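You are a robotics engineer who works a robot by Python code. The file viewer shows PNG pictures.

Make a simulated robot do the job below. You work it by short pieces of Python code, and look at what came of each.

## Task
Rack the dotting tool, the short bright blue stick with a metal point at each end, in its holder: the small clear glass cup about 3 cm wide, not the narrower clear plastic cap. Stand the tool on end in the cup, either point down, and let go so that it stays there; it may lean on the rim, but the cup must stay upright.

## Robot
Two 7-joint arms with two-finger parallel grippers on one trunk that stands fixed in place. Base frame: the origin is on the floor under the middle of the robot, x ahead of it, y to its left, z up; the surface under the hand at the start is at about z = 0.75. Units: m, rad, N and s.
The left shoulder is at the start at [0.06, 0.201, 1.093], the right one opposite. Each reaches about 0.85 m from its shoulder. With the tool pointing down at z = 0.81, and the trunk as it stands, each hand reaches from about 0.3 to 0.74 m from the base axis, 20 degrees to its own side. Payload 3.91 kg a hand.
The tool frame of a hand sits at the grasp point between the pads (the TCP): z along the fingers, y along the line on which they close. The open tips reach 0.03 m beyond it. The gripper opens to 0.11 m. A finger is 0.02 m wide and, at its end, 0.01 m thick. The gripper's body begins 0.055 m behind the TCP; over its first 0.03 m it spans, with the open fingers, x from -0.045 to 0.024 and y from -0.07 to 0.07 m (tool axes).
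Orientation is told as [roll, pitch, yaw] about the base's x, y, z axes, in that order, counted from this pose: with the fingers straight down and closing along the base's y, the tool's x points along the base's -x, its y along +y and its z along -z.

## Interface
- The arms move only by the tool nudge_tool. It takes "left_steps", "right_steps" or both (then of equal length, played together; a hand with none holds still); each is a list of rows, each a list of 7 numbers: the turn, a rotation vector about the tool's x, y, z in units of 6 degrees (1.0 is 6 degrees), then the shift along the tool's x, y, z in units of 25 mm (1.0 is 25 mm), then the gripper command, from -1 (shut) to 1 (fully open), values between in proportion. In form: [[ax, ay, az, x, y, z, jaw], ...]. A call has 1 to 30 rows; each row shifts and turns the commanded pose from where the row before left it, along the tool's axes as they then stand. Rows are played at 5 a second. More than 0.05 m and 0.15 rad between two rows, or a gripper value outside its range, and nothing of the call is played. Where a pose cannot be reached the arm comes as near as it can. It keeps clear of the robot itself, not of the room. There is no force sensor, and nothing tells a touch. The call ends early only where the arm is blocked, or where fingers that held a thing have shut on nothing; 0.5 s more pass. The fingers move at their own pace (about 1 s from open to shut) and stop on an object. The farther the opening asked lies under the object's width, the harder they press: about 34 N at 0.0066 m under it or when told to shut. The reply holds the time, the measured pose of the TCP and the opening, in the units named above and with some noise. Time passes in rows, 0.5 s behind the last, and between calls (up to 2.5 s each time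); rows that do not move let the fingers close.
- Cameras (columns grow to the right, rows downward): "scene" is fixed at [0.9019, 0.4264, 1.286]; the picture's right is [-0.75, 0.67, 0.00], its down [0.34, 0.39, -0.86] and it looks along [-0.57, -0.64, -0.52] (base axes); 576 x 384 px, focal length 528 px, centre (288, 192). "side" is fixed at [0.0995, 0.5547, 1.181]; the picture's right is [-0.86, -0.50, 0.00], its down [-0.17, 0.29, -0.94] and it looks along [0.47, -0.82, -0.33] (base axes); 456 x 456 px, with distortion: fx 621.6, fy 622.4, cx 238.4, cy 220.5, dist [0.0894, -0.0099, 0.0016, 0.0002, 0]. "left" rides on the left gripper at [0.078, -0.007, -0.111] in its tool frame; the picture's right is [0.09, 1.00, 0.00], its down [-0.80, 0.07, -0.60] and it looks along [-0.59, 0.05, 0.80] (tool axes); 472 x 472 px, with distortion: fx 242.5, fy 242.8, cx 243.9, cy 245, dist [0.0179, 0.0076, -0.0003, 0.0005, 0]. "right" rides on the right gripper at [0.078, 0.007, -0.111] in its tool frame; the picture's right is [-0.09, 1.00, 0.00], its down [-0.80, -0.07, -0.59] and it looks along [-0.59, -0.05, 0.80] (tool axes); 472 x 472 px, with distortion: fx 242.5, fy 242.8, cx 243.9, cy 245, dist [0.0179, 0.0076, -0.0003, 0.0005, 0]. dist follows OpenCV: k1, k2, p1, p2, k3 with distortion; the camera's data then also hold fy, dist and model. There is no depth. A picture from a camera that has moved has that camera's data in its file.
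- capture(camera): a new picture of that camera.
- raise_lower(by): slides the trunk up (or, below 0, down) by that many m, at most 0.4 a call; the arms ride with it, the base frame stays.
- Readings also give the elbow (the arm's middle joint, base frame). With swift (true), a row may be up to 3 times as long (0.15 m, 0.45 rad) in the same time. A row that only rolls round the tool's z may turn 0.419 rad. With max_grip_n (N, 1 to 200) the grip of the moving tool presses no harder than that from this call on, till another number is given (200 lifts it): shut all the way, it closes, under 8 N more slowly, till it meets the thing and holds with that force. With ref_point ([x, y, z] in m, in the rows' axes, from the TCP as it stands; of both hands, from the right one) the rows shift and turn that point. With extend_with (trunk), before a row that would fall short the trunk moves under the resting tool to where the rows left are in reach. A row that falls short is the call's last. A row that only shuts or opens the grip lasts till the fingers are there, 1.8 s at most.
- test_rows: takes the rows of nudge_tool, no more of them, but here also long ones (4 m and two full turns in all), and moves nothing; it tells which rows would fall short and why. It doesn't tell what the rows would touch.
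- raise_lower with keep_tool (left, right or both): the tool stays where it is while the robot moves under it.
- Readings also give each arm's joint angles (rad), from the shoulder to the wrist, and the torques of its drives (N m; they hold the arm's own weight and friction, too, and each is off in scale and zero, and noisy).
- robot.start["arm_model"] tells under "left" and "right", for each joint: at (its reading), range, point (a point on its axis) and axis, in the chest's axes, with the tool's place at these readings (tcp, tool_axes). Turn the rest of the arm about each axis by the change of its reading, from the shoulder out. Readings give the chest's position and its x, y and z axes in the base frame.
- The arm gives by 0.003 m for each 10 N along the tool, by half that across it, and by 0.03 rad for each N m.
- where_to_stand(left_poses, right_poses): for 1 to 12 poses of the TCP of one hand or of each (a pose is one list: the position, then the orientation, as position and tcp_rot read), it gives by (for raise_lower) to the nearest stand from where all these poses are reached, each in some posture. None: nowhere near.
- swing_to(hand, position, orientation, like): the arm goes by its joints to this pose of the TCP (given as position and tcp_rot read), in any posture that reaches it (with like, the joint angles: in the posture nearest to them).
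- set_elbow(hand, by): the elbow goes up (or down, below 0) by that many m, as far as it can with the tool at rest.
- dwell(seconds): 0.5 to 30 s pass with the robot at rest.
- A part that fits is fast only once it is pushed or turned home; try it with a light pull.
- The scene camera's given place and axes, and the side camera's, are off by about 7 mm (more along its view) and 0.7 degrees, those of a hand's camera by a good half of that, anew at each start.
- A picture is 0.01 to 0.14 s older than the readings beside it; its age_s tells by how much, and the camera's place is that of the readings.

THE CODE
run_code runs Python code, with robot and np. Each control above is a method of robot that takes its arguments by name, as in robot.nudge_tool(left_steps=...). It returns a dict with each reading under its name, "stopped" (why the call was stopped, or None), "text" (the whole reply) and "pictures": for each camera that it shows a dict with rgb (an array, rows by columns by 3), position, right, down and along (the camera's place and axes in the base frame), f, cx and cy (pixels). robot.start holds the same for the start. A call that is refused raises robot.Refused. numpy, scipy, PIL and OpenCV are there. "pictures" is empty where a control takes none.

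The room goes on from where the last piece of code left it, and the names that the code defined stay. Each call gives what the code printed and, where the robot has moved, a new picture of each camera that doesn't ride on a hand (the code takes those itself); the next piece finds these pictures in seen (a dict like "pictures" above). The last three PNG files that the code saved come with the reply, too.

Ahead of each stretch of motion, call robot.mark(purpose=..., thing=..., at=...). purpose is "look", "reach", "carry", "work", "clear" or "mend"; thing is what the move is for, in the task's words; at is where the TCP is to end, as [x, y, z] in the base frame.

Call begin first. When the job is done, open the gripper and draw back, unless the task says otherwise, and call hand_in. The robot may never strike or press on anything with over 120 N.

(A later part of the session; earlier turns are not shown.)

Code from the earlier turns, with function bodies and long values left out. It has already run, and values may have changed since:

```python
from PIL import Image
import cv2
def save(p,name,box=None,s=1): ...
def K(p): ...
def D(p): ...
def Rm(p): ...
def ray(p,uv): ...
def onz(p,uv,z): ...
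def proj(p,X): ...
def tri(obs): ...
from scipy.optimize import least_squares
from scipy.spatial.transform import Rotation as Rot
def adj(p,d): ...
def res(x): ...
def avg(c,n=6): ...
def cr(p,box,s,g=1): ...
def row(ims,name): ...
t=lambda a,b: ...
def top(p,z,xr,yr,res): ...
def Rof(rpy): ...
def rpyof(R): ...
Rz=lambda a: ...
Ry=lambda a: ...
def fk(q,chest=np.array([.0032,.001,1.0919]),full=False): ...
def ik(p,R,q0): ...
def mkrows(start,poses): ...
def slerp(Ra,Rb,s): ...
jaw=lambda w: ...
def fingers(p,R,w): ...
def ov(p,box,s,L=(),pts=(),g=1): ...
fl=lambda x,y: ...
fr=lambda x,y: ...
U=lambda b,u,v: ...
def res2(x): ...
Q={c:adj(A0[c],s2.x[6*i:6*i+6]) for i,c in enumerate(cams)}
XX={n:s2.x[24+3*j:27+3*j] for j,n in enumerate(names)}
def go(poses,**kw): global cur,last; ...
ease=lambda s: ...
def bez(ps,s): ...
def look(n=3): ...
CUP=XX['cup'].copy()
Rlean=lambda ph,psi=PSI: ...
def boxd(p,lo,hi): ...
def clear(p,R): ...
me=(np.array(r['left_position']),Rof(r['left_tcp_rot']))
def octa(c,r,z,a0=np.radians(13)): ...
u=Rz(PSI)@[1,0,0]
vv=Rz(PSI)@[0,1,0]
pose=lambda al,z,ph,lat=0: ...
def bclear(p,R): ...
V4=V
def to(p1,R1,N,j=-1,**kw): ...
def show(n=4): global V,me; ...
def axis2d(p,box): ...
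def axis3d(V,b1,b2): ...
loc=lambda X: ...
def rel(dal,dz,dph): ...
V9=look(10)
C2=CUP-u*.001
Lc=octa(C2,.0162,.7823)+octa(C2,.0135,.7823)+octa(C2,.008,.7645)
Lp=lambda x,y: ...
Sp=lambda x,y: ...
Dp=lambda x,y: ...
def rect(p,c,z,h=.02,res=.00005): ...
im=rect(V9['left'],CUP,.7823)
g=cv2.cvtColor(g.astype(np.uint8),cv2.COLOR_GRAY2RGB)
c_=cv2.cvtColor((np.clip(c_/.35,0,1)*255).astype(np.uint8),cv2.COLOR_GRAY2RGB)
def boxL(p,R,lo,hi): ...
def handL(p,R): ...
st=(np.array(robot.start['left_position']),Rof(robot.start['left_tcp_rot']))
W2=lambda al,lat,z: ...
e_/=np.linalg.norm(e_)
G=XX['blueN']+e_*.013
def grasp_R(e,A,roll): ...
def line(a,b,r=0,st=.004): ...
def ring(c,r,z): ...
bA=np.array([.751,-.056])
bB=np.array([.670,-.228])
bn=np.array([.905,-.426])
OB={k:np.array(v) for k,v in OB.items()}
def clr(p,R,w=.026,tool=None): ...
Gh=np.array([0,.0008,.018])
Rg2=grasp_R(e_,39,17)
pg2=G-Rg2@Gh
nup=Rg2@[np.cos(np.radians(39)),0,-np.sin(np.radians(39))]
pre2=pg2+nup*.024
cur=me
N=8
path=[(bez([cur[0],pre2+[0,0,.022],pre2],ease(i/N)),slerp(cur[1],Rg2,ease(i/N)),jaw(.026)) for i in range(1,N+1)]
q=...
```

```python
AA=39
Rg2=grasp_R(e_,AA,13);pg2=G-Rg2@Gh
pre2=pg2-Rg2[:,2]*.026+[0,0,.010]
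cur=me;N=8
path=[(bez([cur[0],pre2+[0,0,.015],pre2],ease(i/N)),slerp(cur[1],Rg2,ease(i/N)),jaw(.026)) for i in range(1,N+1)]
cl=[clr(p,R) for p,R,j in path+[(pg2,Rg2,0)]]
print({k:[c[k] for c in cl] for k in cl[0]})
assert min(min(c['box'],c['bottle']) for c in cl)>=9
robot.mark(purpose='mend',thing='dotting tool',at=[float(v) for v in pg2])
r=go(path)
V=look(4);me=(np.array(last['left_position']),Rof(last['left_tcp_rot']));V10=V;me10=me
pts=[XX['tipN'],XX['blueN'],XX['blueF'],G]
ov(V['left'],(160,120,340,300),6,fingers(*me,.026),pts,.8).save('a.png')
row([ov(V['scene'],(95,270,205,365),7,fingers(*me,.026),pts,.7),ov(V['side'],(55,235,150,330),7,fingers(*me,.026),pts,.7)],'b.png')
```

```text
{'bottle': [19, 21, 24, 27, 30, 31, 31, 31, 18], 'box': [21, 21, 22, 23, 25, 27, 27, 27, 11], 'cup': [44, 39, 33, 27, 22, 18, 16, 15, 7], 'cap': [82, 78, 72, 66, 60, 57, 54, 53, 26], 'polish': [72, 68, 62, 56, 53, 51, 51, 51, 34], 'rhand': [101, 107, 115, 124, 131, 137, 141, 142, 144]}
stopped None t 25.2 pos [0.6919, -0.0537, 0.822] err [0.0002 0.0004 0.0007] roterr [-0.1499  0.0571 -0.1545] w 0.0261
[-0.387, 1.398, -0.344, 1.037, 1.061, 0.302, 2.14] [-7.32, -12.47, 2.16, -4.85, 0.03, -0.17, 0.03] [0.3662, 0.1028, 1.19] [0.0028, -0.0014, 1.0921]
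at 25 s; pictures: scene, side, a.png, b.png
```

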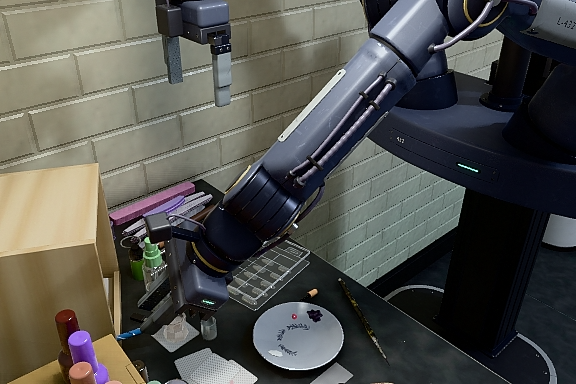

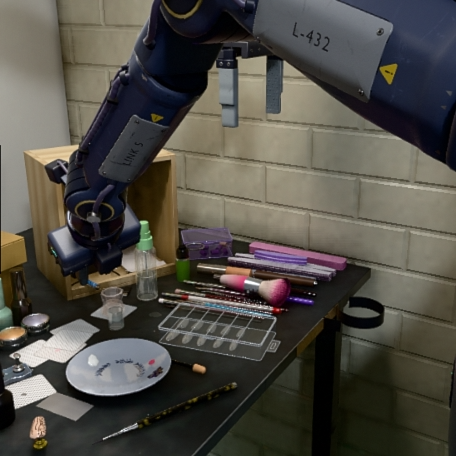

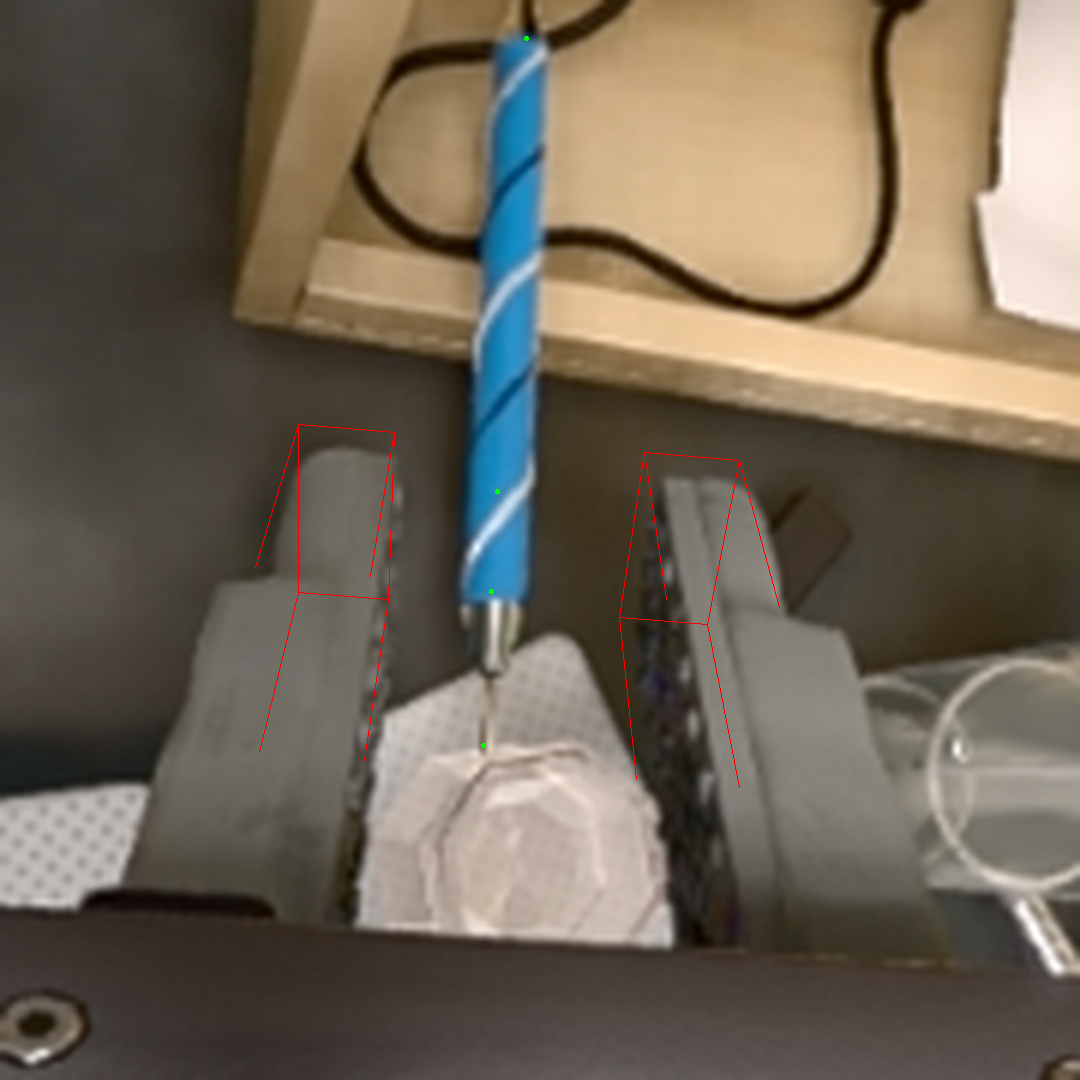

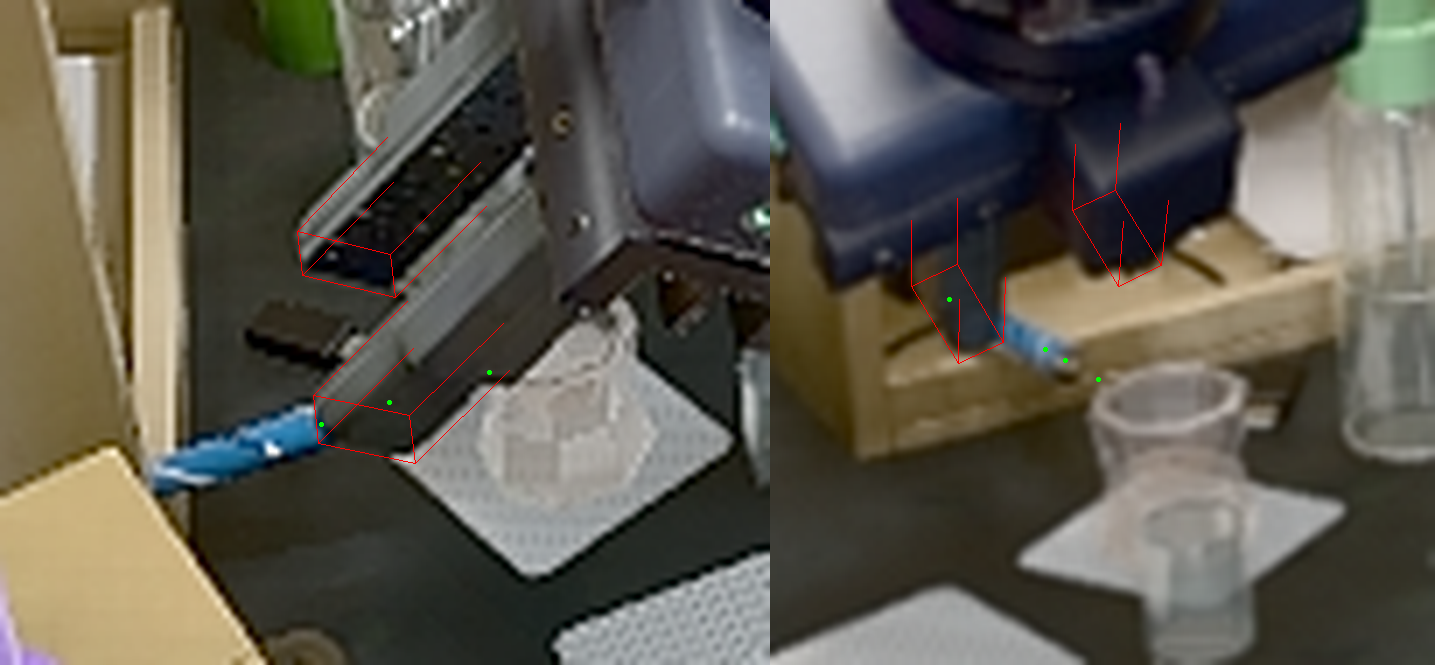

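```python
V10=look(12);print(loc(V10['left']['position']))
def enh(im,lo,hi):
    g=np.clip((im.mean(2)-lo)/(hi-lo),0,1)*255;return cv2.cvtColor(g.astype(np.uint8),cv2.COLOR_GRAY2RGB)
a=enh(rect(V10['left'],CUP,.7823),130,215);b=a.copy()
for k in range(0,800,100):b[k,::5]=(255,0,0);b[::5,k]=(255,0,0)
row([Image.fromarray(a),Image.fromarray(b)],'a.png')
def ecr(p,box,s,lo,hi):
    a=p['rgb'][box[1]:box[3],box[0]:box[2]].astype(np.float32);a=cv2.resize(a,None,fx=s,fy=s,interpolation=cv2.INTER_LANCZOS4)
    return Image.fromarray((np.clip((a-lo)/(hi-lo),0,1)*255).astype(np.uint8))
row([ecr(k['side'],(96,283,128,318),15,40,170) for k in(Q,V9,V10)],'b.png')
row([ecr(k['scene'],(158,306,192,346),14,40,210) for k in(Q,V9,V4)],'c.png')
```

```text
[-0.0055  0.0514  0.9499]
at 25 s; pictures: a.png, b.png, c.png
```

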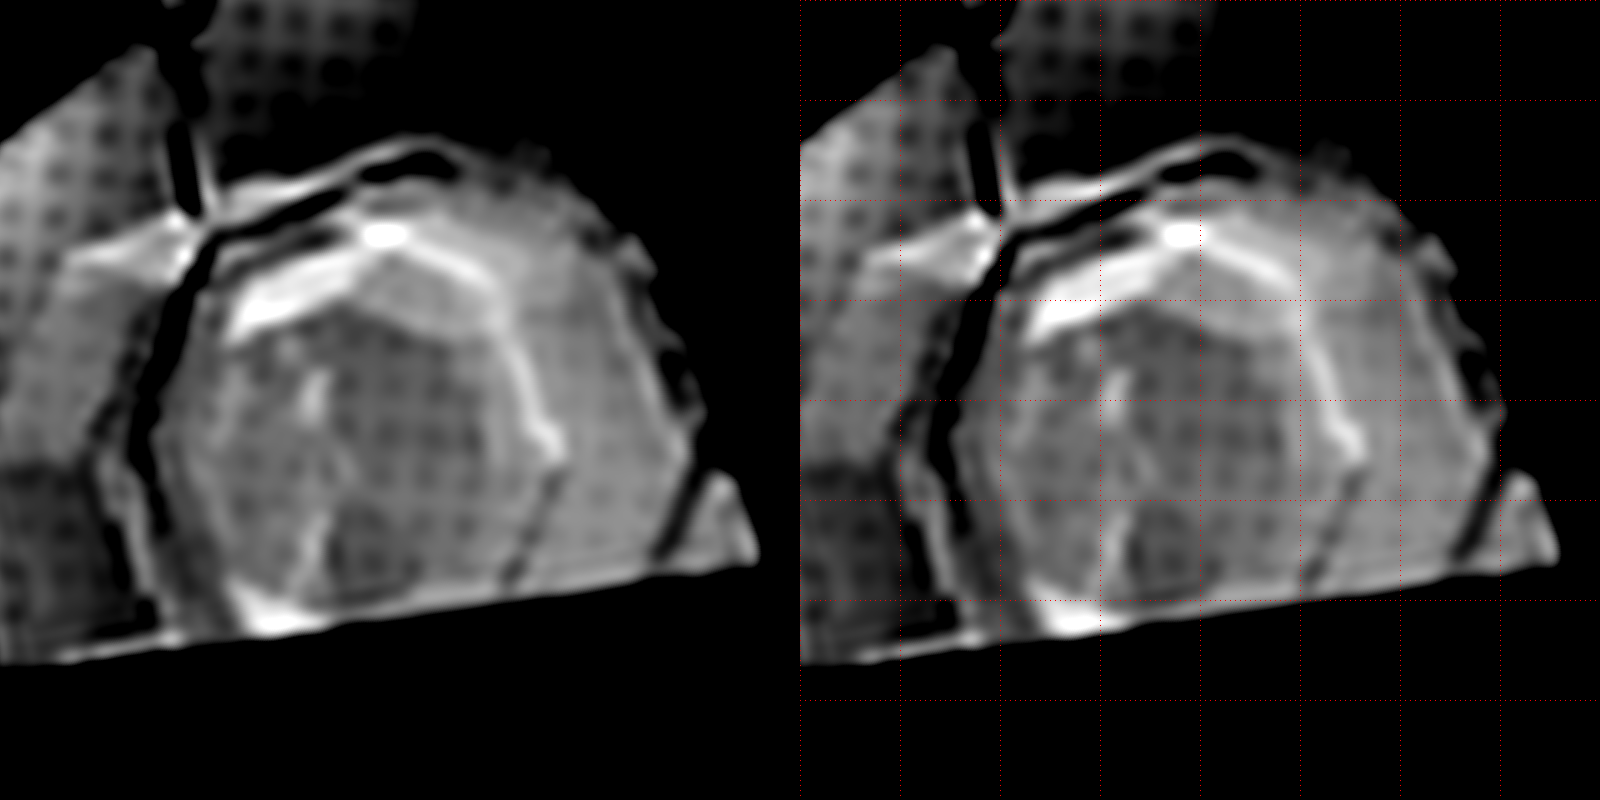

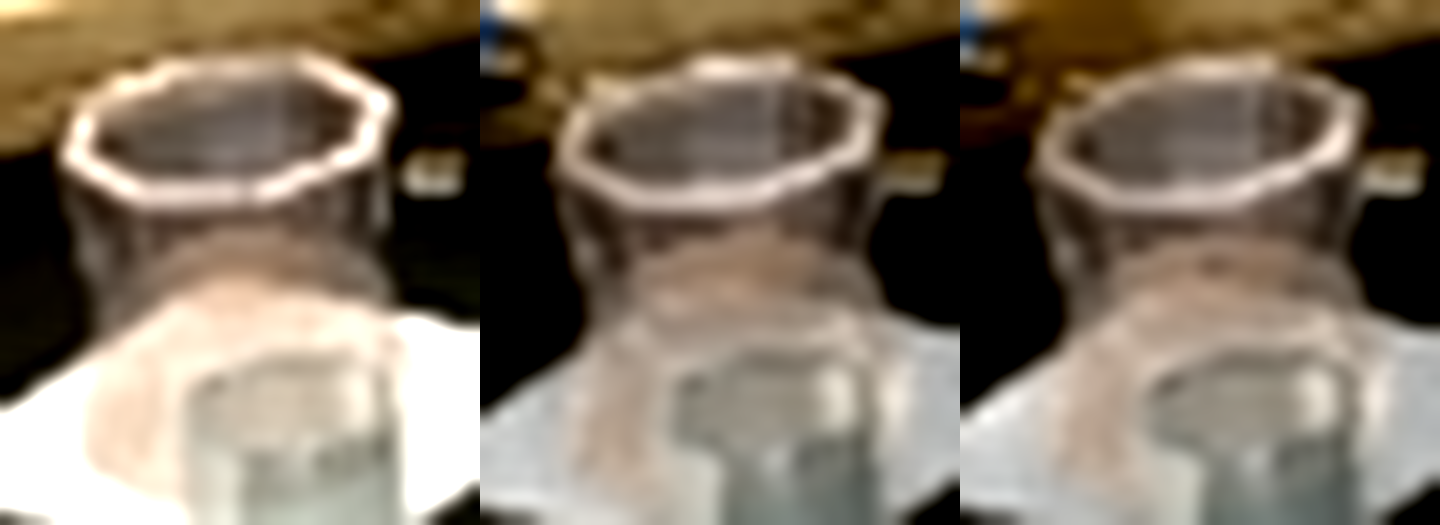

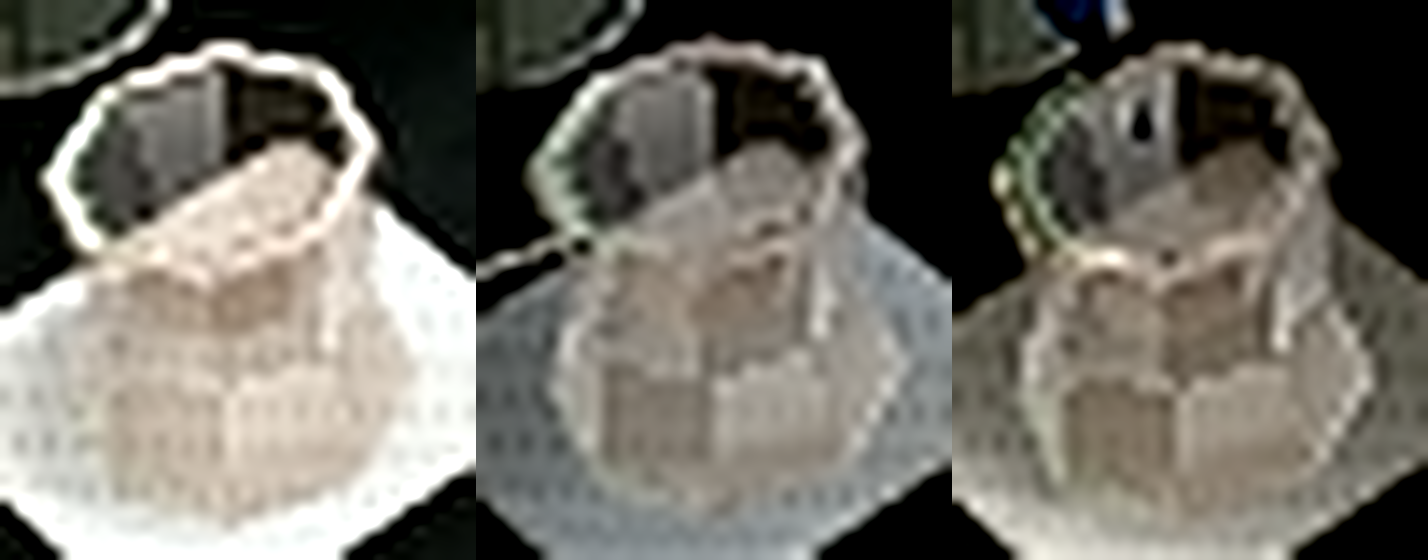

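```python
robot.mark(purpose='mend',thing='dotting tool',at=[float(v) for v in pg2])
cur=me10;p0=cur[0];N=6
poses=[(p0+(pg2-p0)*ease(i/N),slerp(cur[1],Rg2,ease(i/N)),jaw(.026)) for i in range(1,N+1)]+[(pg2,Rg2,-1)]
r=go(poses,max_grip_n=10)
V=look(4);me=(np.array(last['left_position']),Rof(last['left_tcp_rot']));V11=V;me11=me
ov(V['left'],(150,60,340,300),5,fingers(*me,.009),pts,.8).save('a.png')
row([ov(V['scene'],(95,270,225,365),6,[],pts,.7),ov(V['side'],(45,215,170,330),5,[],pts,.7)],'b.png')
```

```text
stopped None t 28.4 pos [0.7048, -0.065, 0.7916] err [ 0.0002  0.0001 -0.    ] roterr [0.1851 0.0858 0.2641] w 0.0065
[-0.387, 1.522, -0.396, 0.888, 1.047, 0.332, 2.225] [-5.92, -13.16, 1.39, -4.97, -0.02, -0.16, 0.0] [0.3686, 0.086, 1.1537] [0.0028, -0.0015, 1.0921]
at 28 s; pictures: scene, side, a.png, b.png
```

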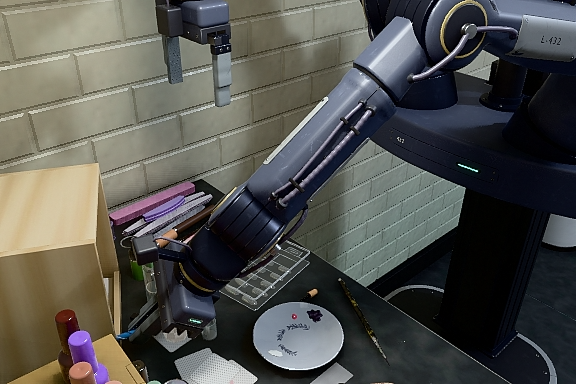

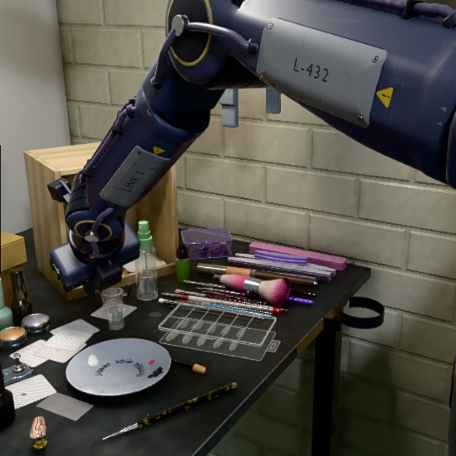

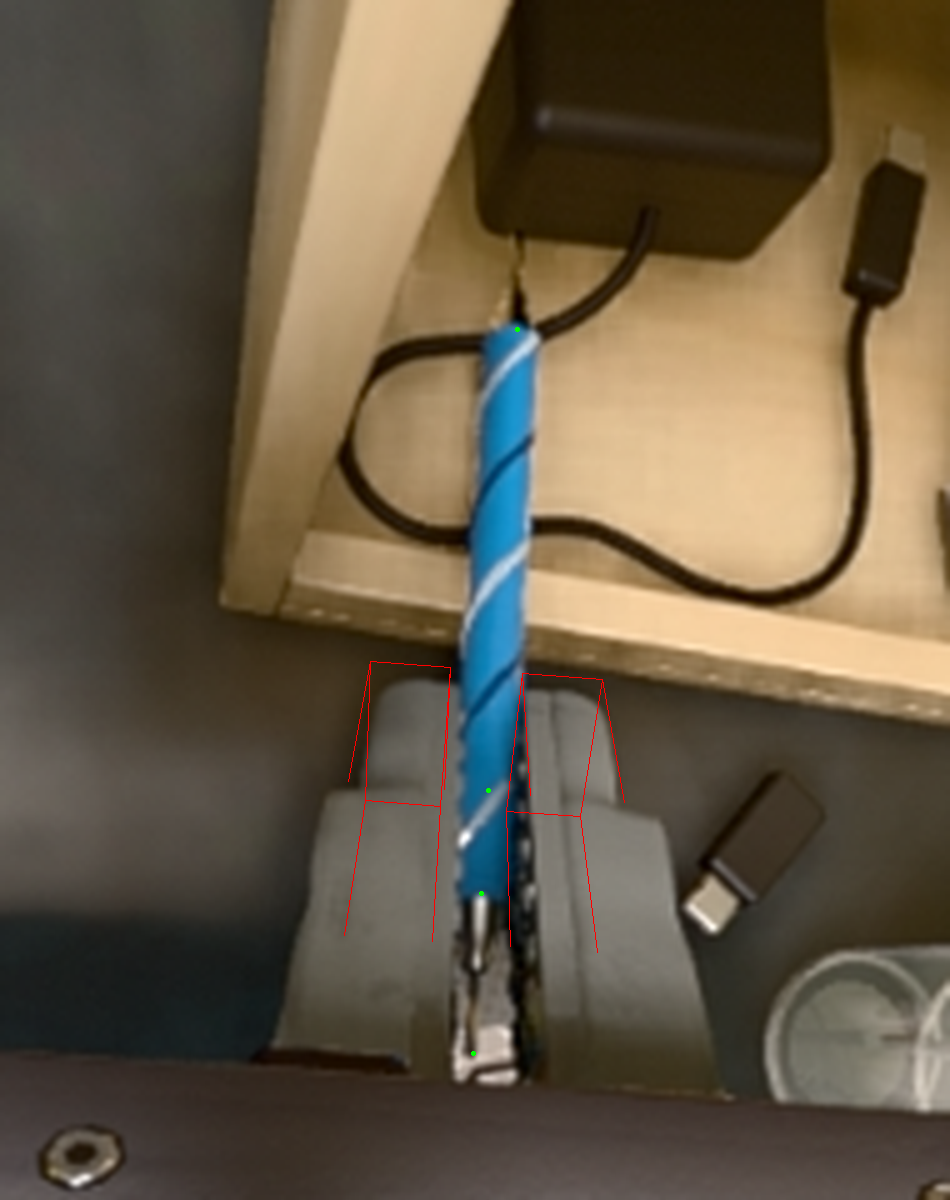

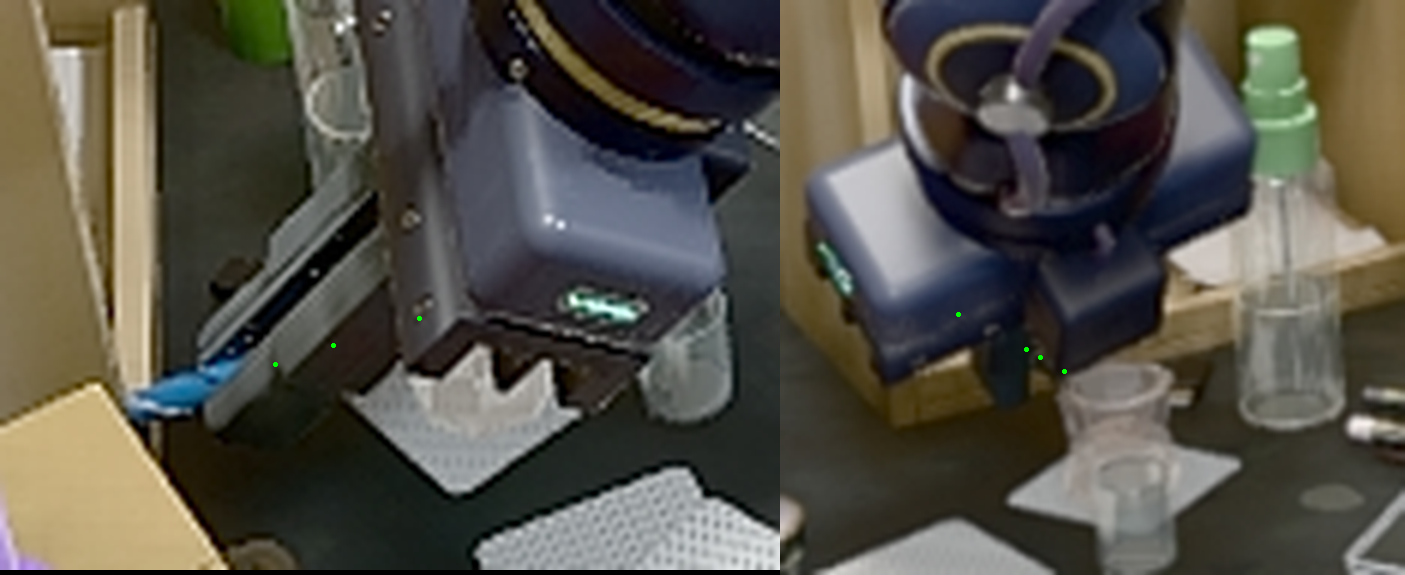

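```python
ah=np.array([np.sin(np.radians(AA)),0,np.cos(np.radians(AA))])
Nh=Gh-ah*.031;Th=Gh+ah*.085;Bh=Gh+ah*.067
C2=CUP-u*.0014-vv*.0003
def Rf(ph):
    a=-(np.cos(np.radians(ph))*np.array([0,0,1.])+np.sin(np.radians(ph))*vv)
    z=ah[2]*a+ah[0]*u;x=ah[0]*a-ah[2]*u
    return np.array([x,np.cross(z,x),z]).T
def pose2(lat,dep,ph,al=0):
    R=Rf(ph);return C2+vv*lat+u*al-[0,0,dep]-R@Th,R
p1,R1=pose2(.012,-.014,35)
cur=me11;G0=cur[0]+cur[1]@Gh;G1=p1+R1@Gh
print(np.degrees(Rot.from_matrix(cur[1].T@R1).as_rotvec()),G1)
N=30;path=[]
hz=np.array([e_[0],e_[1],0]);hz/=np.linalg.norm(hz)
def trap(t,a=.2):
    t=np.clip(t,0,1);v=1/(1-a)
    return v*t*t/(2*a) if t<a else (1-v*(1-t)**2/(2*a) if t>1-a else v*(t-a/2))
for i in range(1,N+1):
    t_=i/N;R=slerp(cur[1],R1,trap((t_-.22)/.78))
    g=bez([G0,G0-hz*.035+[0,0,.06],G0-hz*.10+[0,0,.10]+vv*.02,G1-u*.03+[0,0,.02]+vv*.015,G1],trap(t_))
    path.append((g-R@Gh,R,-1))
q=np.array(last['left_joint angles'])
for p,R,j in path[1::2]+[pose2(-.006,.013,35)+(0,),pose2(-.008,.013,48)+(0,),pose2(-.01,.009,60)+(0,)]:
    q,e=ik(p,R,q);print(clr(p,R,.012,(Nh,Th)),loc(p+R@Th),np.round(q,2),round(e,3))
rows=np.array(mkrows(cur,path));print(np.linalg.norm(rows[:,:3],axis=1).max()*np.radians(6))
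print(robot.test_rows(left_steps=mkrows(cur,path))['text'])
print(robot.test_rows(left_steps=mkrows(cur,path[2::3]+[pose2(-.006,.013,35)+(0,),pose2(-.008,.013,48)+(0,),pose2(-.01,.009,60)+(0,)]))['text'])
```

```text
[ -5.479   33.8688 169.0221] [ 0.7035 -0.0115  0.866 ]
{'bottle': 19, 'box': 3, 'cup': 0, 'cap': 29, 'polish': 37, 'rhand': 143} [0.1221 0.0239 0.7642] [-0.39  1.52 -0.4   0.89  1.05  0.33  2.24] 0.0
{'bottle': 25, 'box': 12, 'cup': 8, 'cap': 38, 'polish': 46, 'rhand': 141} [0.1159 0.0236 0.7738] [-0.4   1.48 -0.38  0.95  1.05  0.32  2.2 ] 0.0
{'bottle': 35, 'box': 17, 'cup': 12, 'cap': 40, 'polish': 60, 'rhand': 140} [0.1048 0.024  0.7889] [-0.39  1.41 -0.35  1.03  1.06  0.29  2.16] 0.0
{'bottle': 43, 'box': 15, 'cup': 24, 'cap': 49, 'polish': 63, 'rhand': 140} [0.0917 0.0243 0.8061] [-0.37  1.33 -0.29  1.13  1.06  0.25  2.06] 0.0
{'bottle': 49, 'box': 17, 'cup': 38, 'cap': 55, 'polish': 67, 'rhand': 136} [0.0802 0.0195 0.8245] [-0.28  1.25 -0.12  1.23  0.98  0.15  1.83] 0.0
{'bottle': 56, 'box': 27, 'cup': 49, 'cap': 58, 'polish': 71, 'rhand': 138} [0.0684 0.0088 0.8415] [-0.11  1.2   0.13  1.31  0.75  0.03  1.57] 0.0
{'bottle': 47, 'box': 39, 'cup': 59, 'cap': 64, 'polish': 71, 'rhand': 126} [ 0.055  -0.0022  0.8531] [ 0.03  1.19  0.3   1.36  0.51 -0.01  1.34] 0.0
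{'bottle': 34, 'box': 51, 'cup': 69, 'cap': 71, 'polish': 72, 'rhand': 116} [ 0.0409 -0.0106  0.8583] [0.14 1.2  0.41 1.37 0.3  0.01 1.12] 0.0
{'bottle': 27, 'box': 61, 'cup': 72, 'cap': 80, 'polish': 73, 'rhand': 124} [ 0.0273 -0.0153  0.8573] [0.23 1.22 0.5  1.35 0.12 0.09 0.9 ] 0.0
{'bottle': 26, 'box': 67, 'cup': 64, 'cap': 84, 'polish': 73, 'rhand': 136} [ 0.0152 -0.0159  0.8508] [ 0.29  1.26  0.59  1.28 -0.04  0.2   0.67] 0.0
{'bottle': 31, 'box': 64, 'cup': 52, 'cap': 72, 'polish': 65, 'rhand': 157} [ 0.0061 -0.0124  0.8397] [ 0.32  1.31  0.67  1.19 -0.17  0.33  0.42] 0.0
{'bottle': 38, 'box': 57, 'cup': 39, 'cap': 56, 'polish': 55, 'rhand': 186} [ 0.0006 -0.0056  0.8251] [ 0.32  1.36  0.73  1.08 -0.28  0.47  0.15] 0.0
{'bottle': 47, 'box': 51, 'cup': 25, 'cap': 42, 'polish': 48, 'rhand': 195} [-0.0019  0.003   0.8097] [ 0.3   1.41  0.78  0.96 -0.36  0.61 -0.11] 0.0
{'bottle': 52, 'box': 49, 'cup': 13, 'cap': 36, 'polish': 45, 'rhand': 197} [-0.0018  0.0095  0.7996] [ 0.28  1.44  0.81  0.89 -0.41  0.69 -0.29] 0.0
{'bottle': 54, 'box': 48, 'cup': 10, 'cap': 34, 'polish': 44, 'rhand': 198} [-0.0014  0.0117  0.7963] [ 0.27  1.45  0.82  0.87 -0.43  0.71 -0.34] 0.0
{'bottle': 39, 'box': 48, 'cup': 6, 'cap': 30, 'polish': 46, 'rhand': 196} [-0.0014 -0.0063  0.7693] [ 0.27  1.5   0.8   0.89 -0.44  0.64 -0.35] 0.0
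{'bottle': 38, 'box': 48, 'cup': 2, 'cap': 29, 'polish': 24, 'rhand': 225} [-0.0014 -0.0083  0.7693] [ 0.3   1.64  0.94  0.66 -0.33  0.87 -0.47] 0.0
{'bottle': 35, 'box': 48, 'cup': 1, 'cap': 30, 'polish': 19, 'rhand': 250} [-0.0014 -0.0103  0.7733] [ 0.24  1.78  1.03  0.34 -0.22  1.13 -0.53] 0.0
0.1607987579213833
every row is in reach
every row is in reach
at 28 s; pictures: scene, side
```

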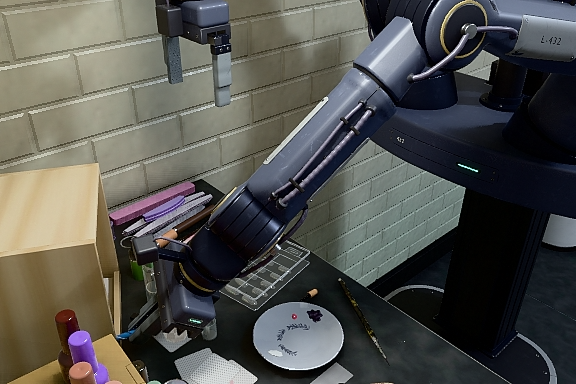

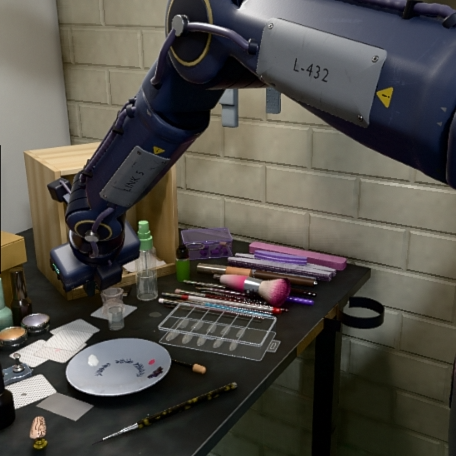

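```python
path=[]
for i in range(1,N+1):
    t_=i/N;R=slerp(cur[1],R1,trap((t_-.17)/.83,.17))
    g=bez([G0,G0-hz*.035+[0,0,.06],G0-hz*.10+[0,0,.10]+vv*.02,G1-u*.03+[0,0,.02]+vv*.015,G1],trap(t_))
    path.append((g-R@Gh,R,-1))
cl=[clr(p,R,.012,(Nh,Th)) for p,R,j in path];print({k:[c[k] for c in cl] for k in('box','bottle','cup')})
assert min(c['bottle'] for c in cl)>15 and min(c['box'] for c in cl[4:])>10
robot.mark(purpose='mend',thing='dotting tool',at=[float(v) for v in p1])
r=go(path)
def show2(n=4,tool=True):
    global me,V
    V=look(n);me=(np.array(last['left_position']),Rof(last['left_tcp_rot']))
    pts=[me[0]+me[1]@k for k in(Th,Bh,Nh)];d=pts[0]-C2
    print('hand-fixed tip along',round(d@u,4),'lat',round(d@vv,4),'depth',round(-d[2],4))
    Lc=octa(C2,.016,.7823,np.radians(10))+octa(C2,.016,.7508,np.radians(10))
    c=proj(V['left'],C2)[0].astype(int);box=(c[0]-38,c[1]-55,c[0]+38,c[1]+35)
    row([ov(V['scene'],(125,260,225,355),7,[],pts,g=.8),ov(V['side'],(45,240,150,335),7,[],pts,g=.7)],'a.png')
    cr(V['left'],(160,50,340,290),4.5,.8).rotate(180).save('b.png')
    row([cr(V['left'],box,10,.8).rotate(180),ov(V['left'],box,10,Lc,pts,g=.8).rotate(180)],'c.png')
show2()
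```

```text
{'box': [1, 3, 7, 12, 17, 18, 18, 19, 22, 26, 31, 37, 42, 48, 53, 58, 62, 65, 68, 69, 67, 64, 61, 57, 54, 51, 50, 49, 48, 48], 'bottle': [18, 19, 21, 25, 29, 35, 40, 43, 46, 48, 51, 48, 43, 37, 31, 27, 24, 23, 24, 26, 29, 31, 34, 39, 42, 47, 50, 52, 54, 54], 'cup': [0, 0, 4, 8, 11, 12, 17, 24, 31, 38, 43, 48, 53, 59, 64, 69, 71, 68, 65, 61, 56, 50, 44, 38, 32, 25, 18, 13, 11, 10]}
stopped None t 34.8 pos [0.6984, 0.0027, 0.8779] err [0.0002 0.0018 0.    ] roterr [ 0.0352 -0.2029 -0.0977] w 0.0065
[0.262, 1.429, 0.778, 0.887, -0.375, 0.695, -0.374] [-7.02, -12.93, 6.01, -1.55, 0.23, -0.3, 0.01] [0.384, 0.2988, 1.1062] [0.0032, 0.0008, 1.0928]
hand-fixed tip along -0.0007 lat 0.0138 depth -0.0139
at 35 s; pictures: scene, side, a.png, b.png, c.png
```

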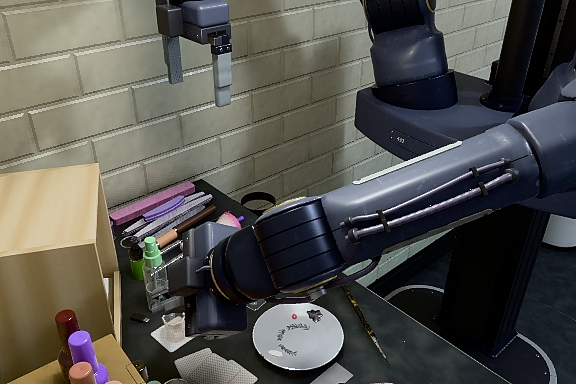

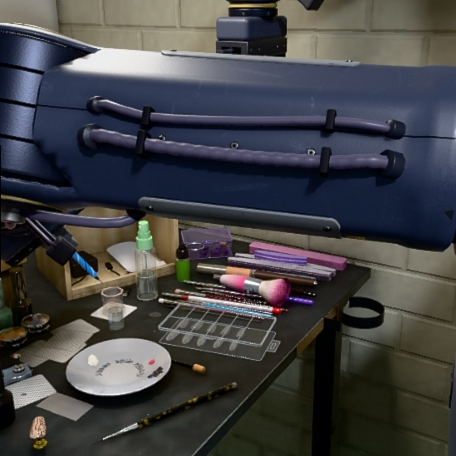

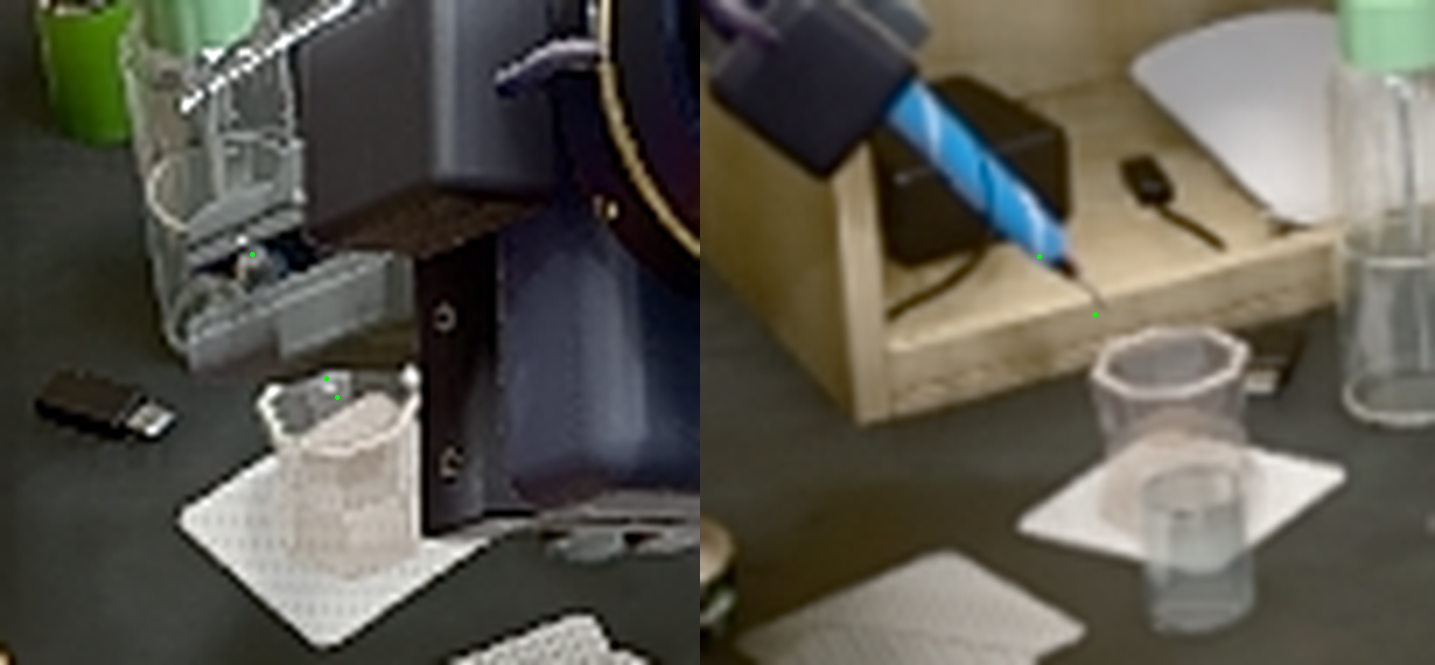

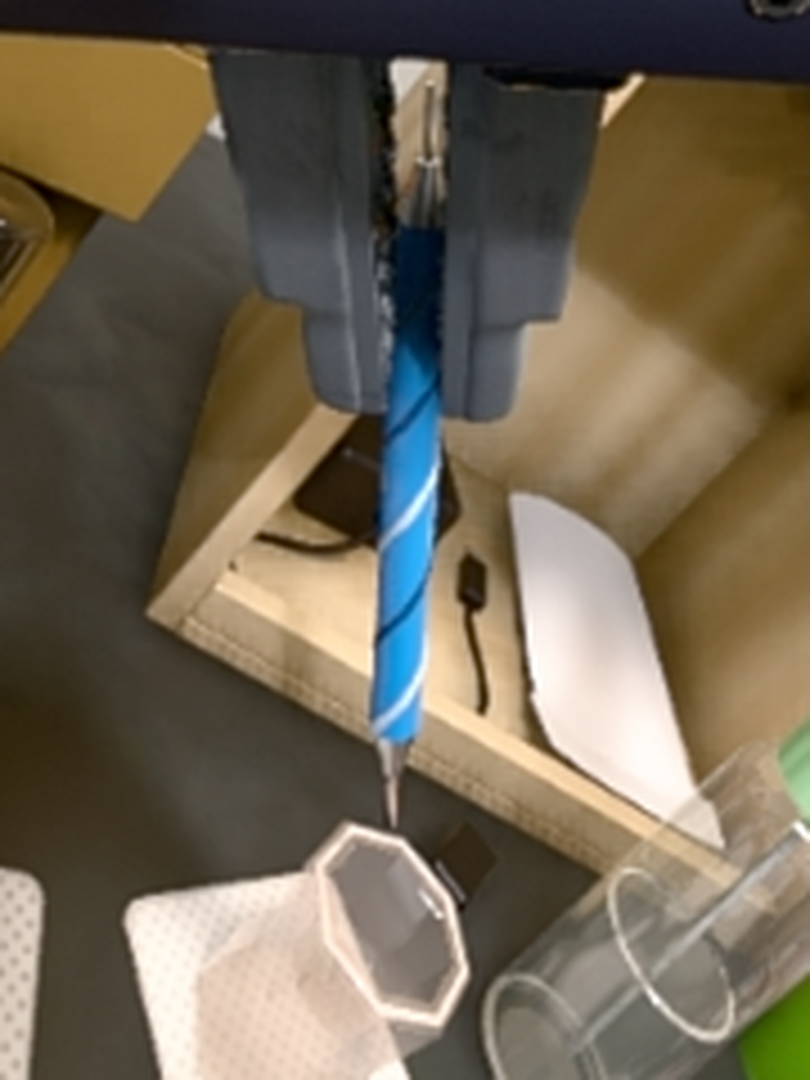

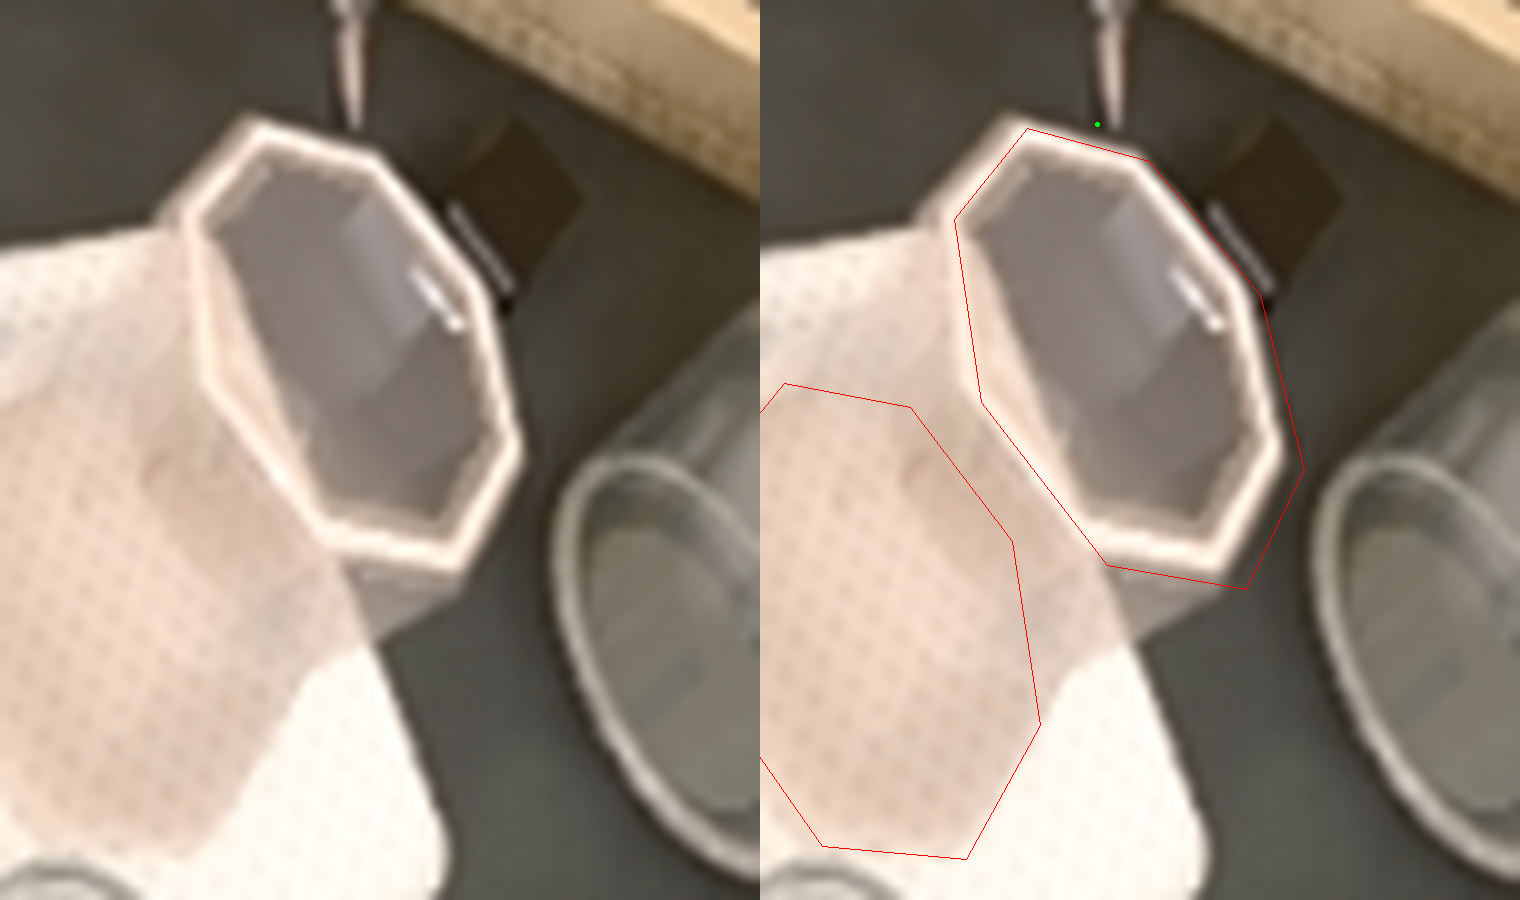

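```python
V12=look(12);me12=me
c=proj(V['left'],C2)[0].astype(int);box=(c[0]-38,c[1]-55,c[0]+38,c[1]+35)
px=lambda x,y:np.array([box[2]-x/10,box[3]-y/10])
rim_px=np.array([px(*k) for k in[(373,163),(261,133),(191,217),(211,380),(326,531),(453,559),(512,447),(478,287)]])
def octp(c,r,a0):return np.array([[c[0]+r*np.cos(a0+k*np.pi/4),c[1]+r*np.sin(a0+k*np.pi/4),c[2]] for k in range(8)])
f=least_squares(lambda x:np.r_[(proj(V12['left'],octp(x[:3],x[3],x[4]))-rim_px).ravel()/.3,(x[:3]-C2)/.0015],np.r_[C2,.0148,.17],x_scale=[.001]*4+[.05])
print(f.x[:3]-C2,f.x[3],np.degrees(f.x[4]),f.fun*.3);Cl=f.x[:3];a0=f.x[4];RR=f.x[3]
def side_rect(p,C,h=(.024,-.036),w=.024,res=.00006):
    zs=np.arange(h[0],h[1],-res);ls=np.arange(w,-w,-res);Z,Lq=np.meshgrid(zs,ls,indexing='ij')
    Gd=C+Z[...,None]*np.array([0,0,1.])+Lq[...,None]*vv
    uv=(proj(p,Gd.reshape(-1,3)).reshape(len(zs),len(ls),2)-.5).astype(np.float32)
    im=cv2.remap(p['rgb'].astype(np.float32),uv[...,0],uv[...,1],cv2.INTER_LANCZOS4)
    def to(X):
        o=p['position'];Y=o+(X-o)*((C-o)@u)/((X-o)@u)-C;return (int((w-Y@vv)/res),int((h[0]-Y[2])/res))
    return im,to
im,to_=side_rect(V12['left'],Cl)
g=im.mean(2);hp=g-cv2.GaussianBlur(g,(0,0),35)
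a=cv2.cvtColor(np.clip(128+hp*9,0,255).astype(np.uint8),cv2.COLOR_GRAY2RGB)
b=np.where(g[...,None]>150,enh(im,165,215),enh(im,85,150)).copy()
for r_,dep in[(.0135,0),(.011,.009),(.0082,.0135),(.006,.017)]:
    cv2.polylines(a,[np.array([to_(k) for k in octp(Cl-[0,0,dep],r_,a0)])],True,(255,0,0),1)
row([Image.fromarray(a),Image.fromarray(b)],'a.png')
Tt,e=tri([(V12['left'],px(356,128)),(V12['side'],np.array([45+406/7,240+310/7])),(V12['scene'],np.array([125+337/7,260+392/7]))]);print(e,me[1].T@(Tt-me[0]),Th)
```

```text
[ 0.0012  0.0009 -0.0004] 0.014791258098363087 -35.74665784623874 [-0.021  -0.1581  0.1777  0.1187  0.1344  0.2903 -0.1881 -0.0769 -0.1027
  0.0062 -0.2668  0.2344 -0.0474 -0.22    0.3403 -0.2463  0.2334  0.1856
 -0.0899]
[array([-0.3, -0.4]), array([-0.3,  0.2]), array([-0.2, -0.2])] [ 0.0538 -0.0007  0.085 ] [0.0535 0.0008 0.0841]
at 35 s; pictures: a.png
```

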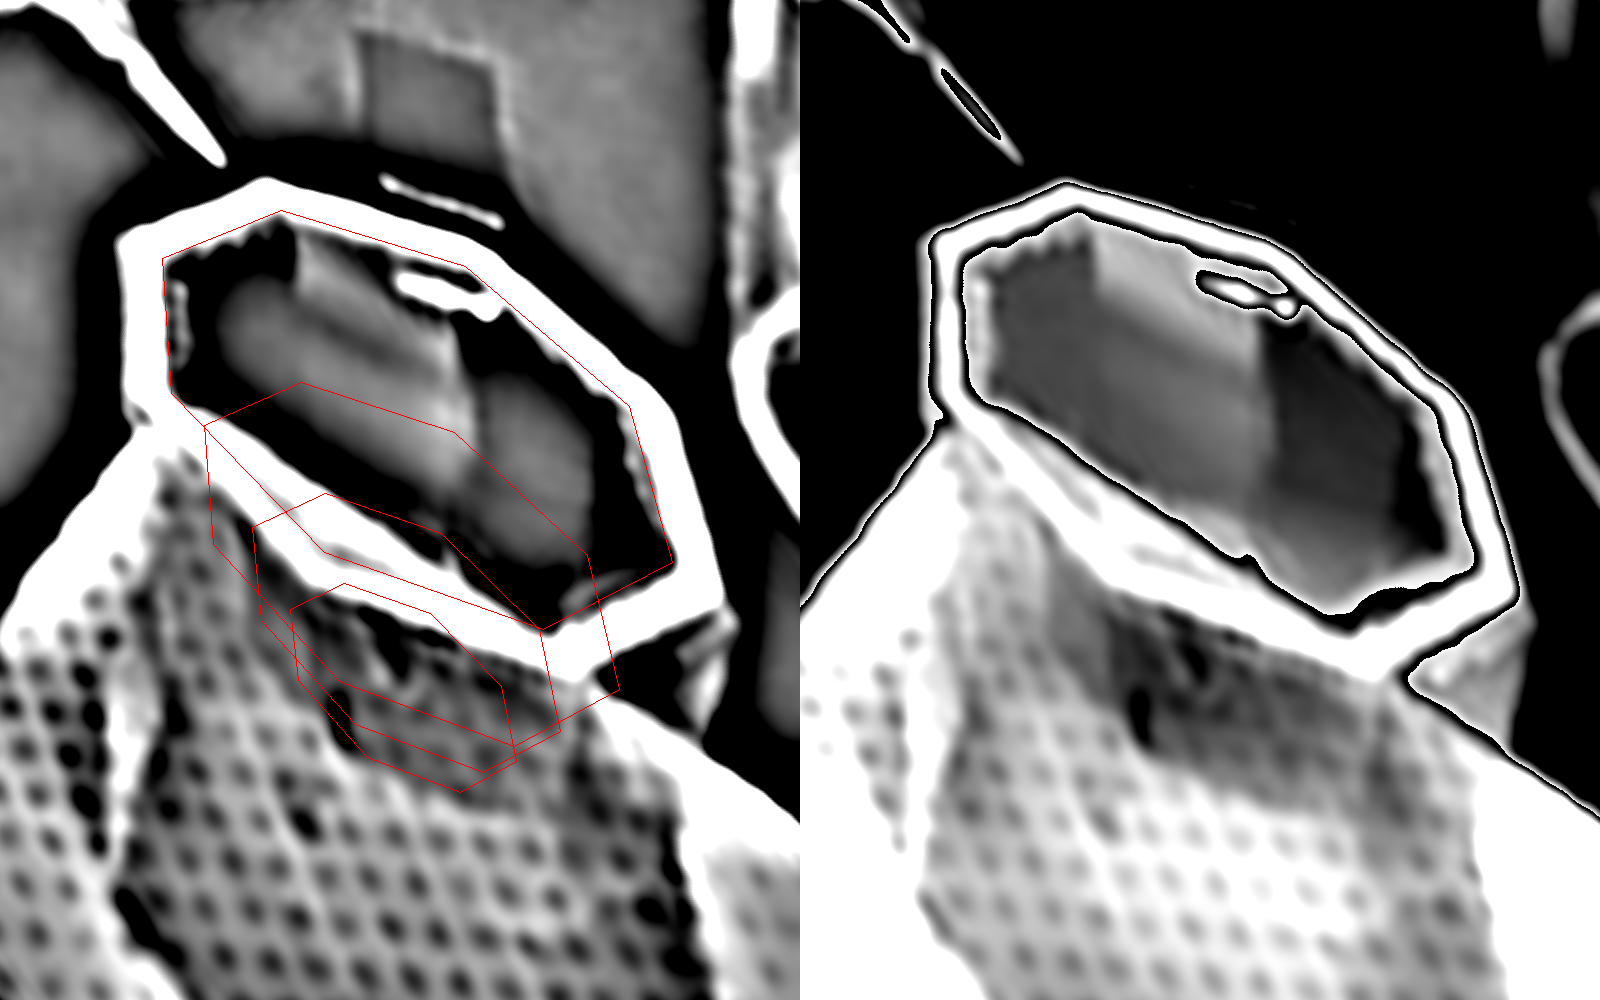

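```python
dT=me[1].T@(Tt-me[0])-Th;Th=Th+dT;Bh=Bh+dT
C2=CUP-u*.0009+vv*.0006
cur=me12
p1,R1=pose2(-.0055,.0135,38)
robot.mark(purpose='carry',thing='dotting tool',at=[float(v) for v in p1])
T0=cur[0]+cur[1]@Th;T1=p1+R1@Th;N=9;poses=[]
for i in range(1,N+1):
    e=ease(i/N);R=slerp(cur[1],R1,e);poses.append((bez([T0,C2+vv*.001,T1],e)-R@Th,R,-1))
r=go(poses)
show2()
```

```text
stopped None t 37.0 pos [0.6923, -0.0095, 0.8463] err [-0.0001 -0.0015 -0.0008] roterr [-0.0935  0.4104 -0.2595] w 0.0065
[0.271, 1.513, 0.799, 0.843, -0.351, 0.696, -0.415] [-6.48, -12.9, 6.11, -1.09, 0.23, -0.25, 0.05] [0.3888, 0.2935, 1.0784] [0.0032, 0.0007, 1.0928]
hand-fixed tip along 0.0001 lat -0.0073 depth 0.014
at 37 s; pictures: scene, side, a.png, b.png, c.png
```

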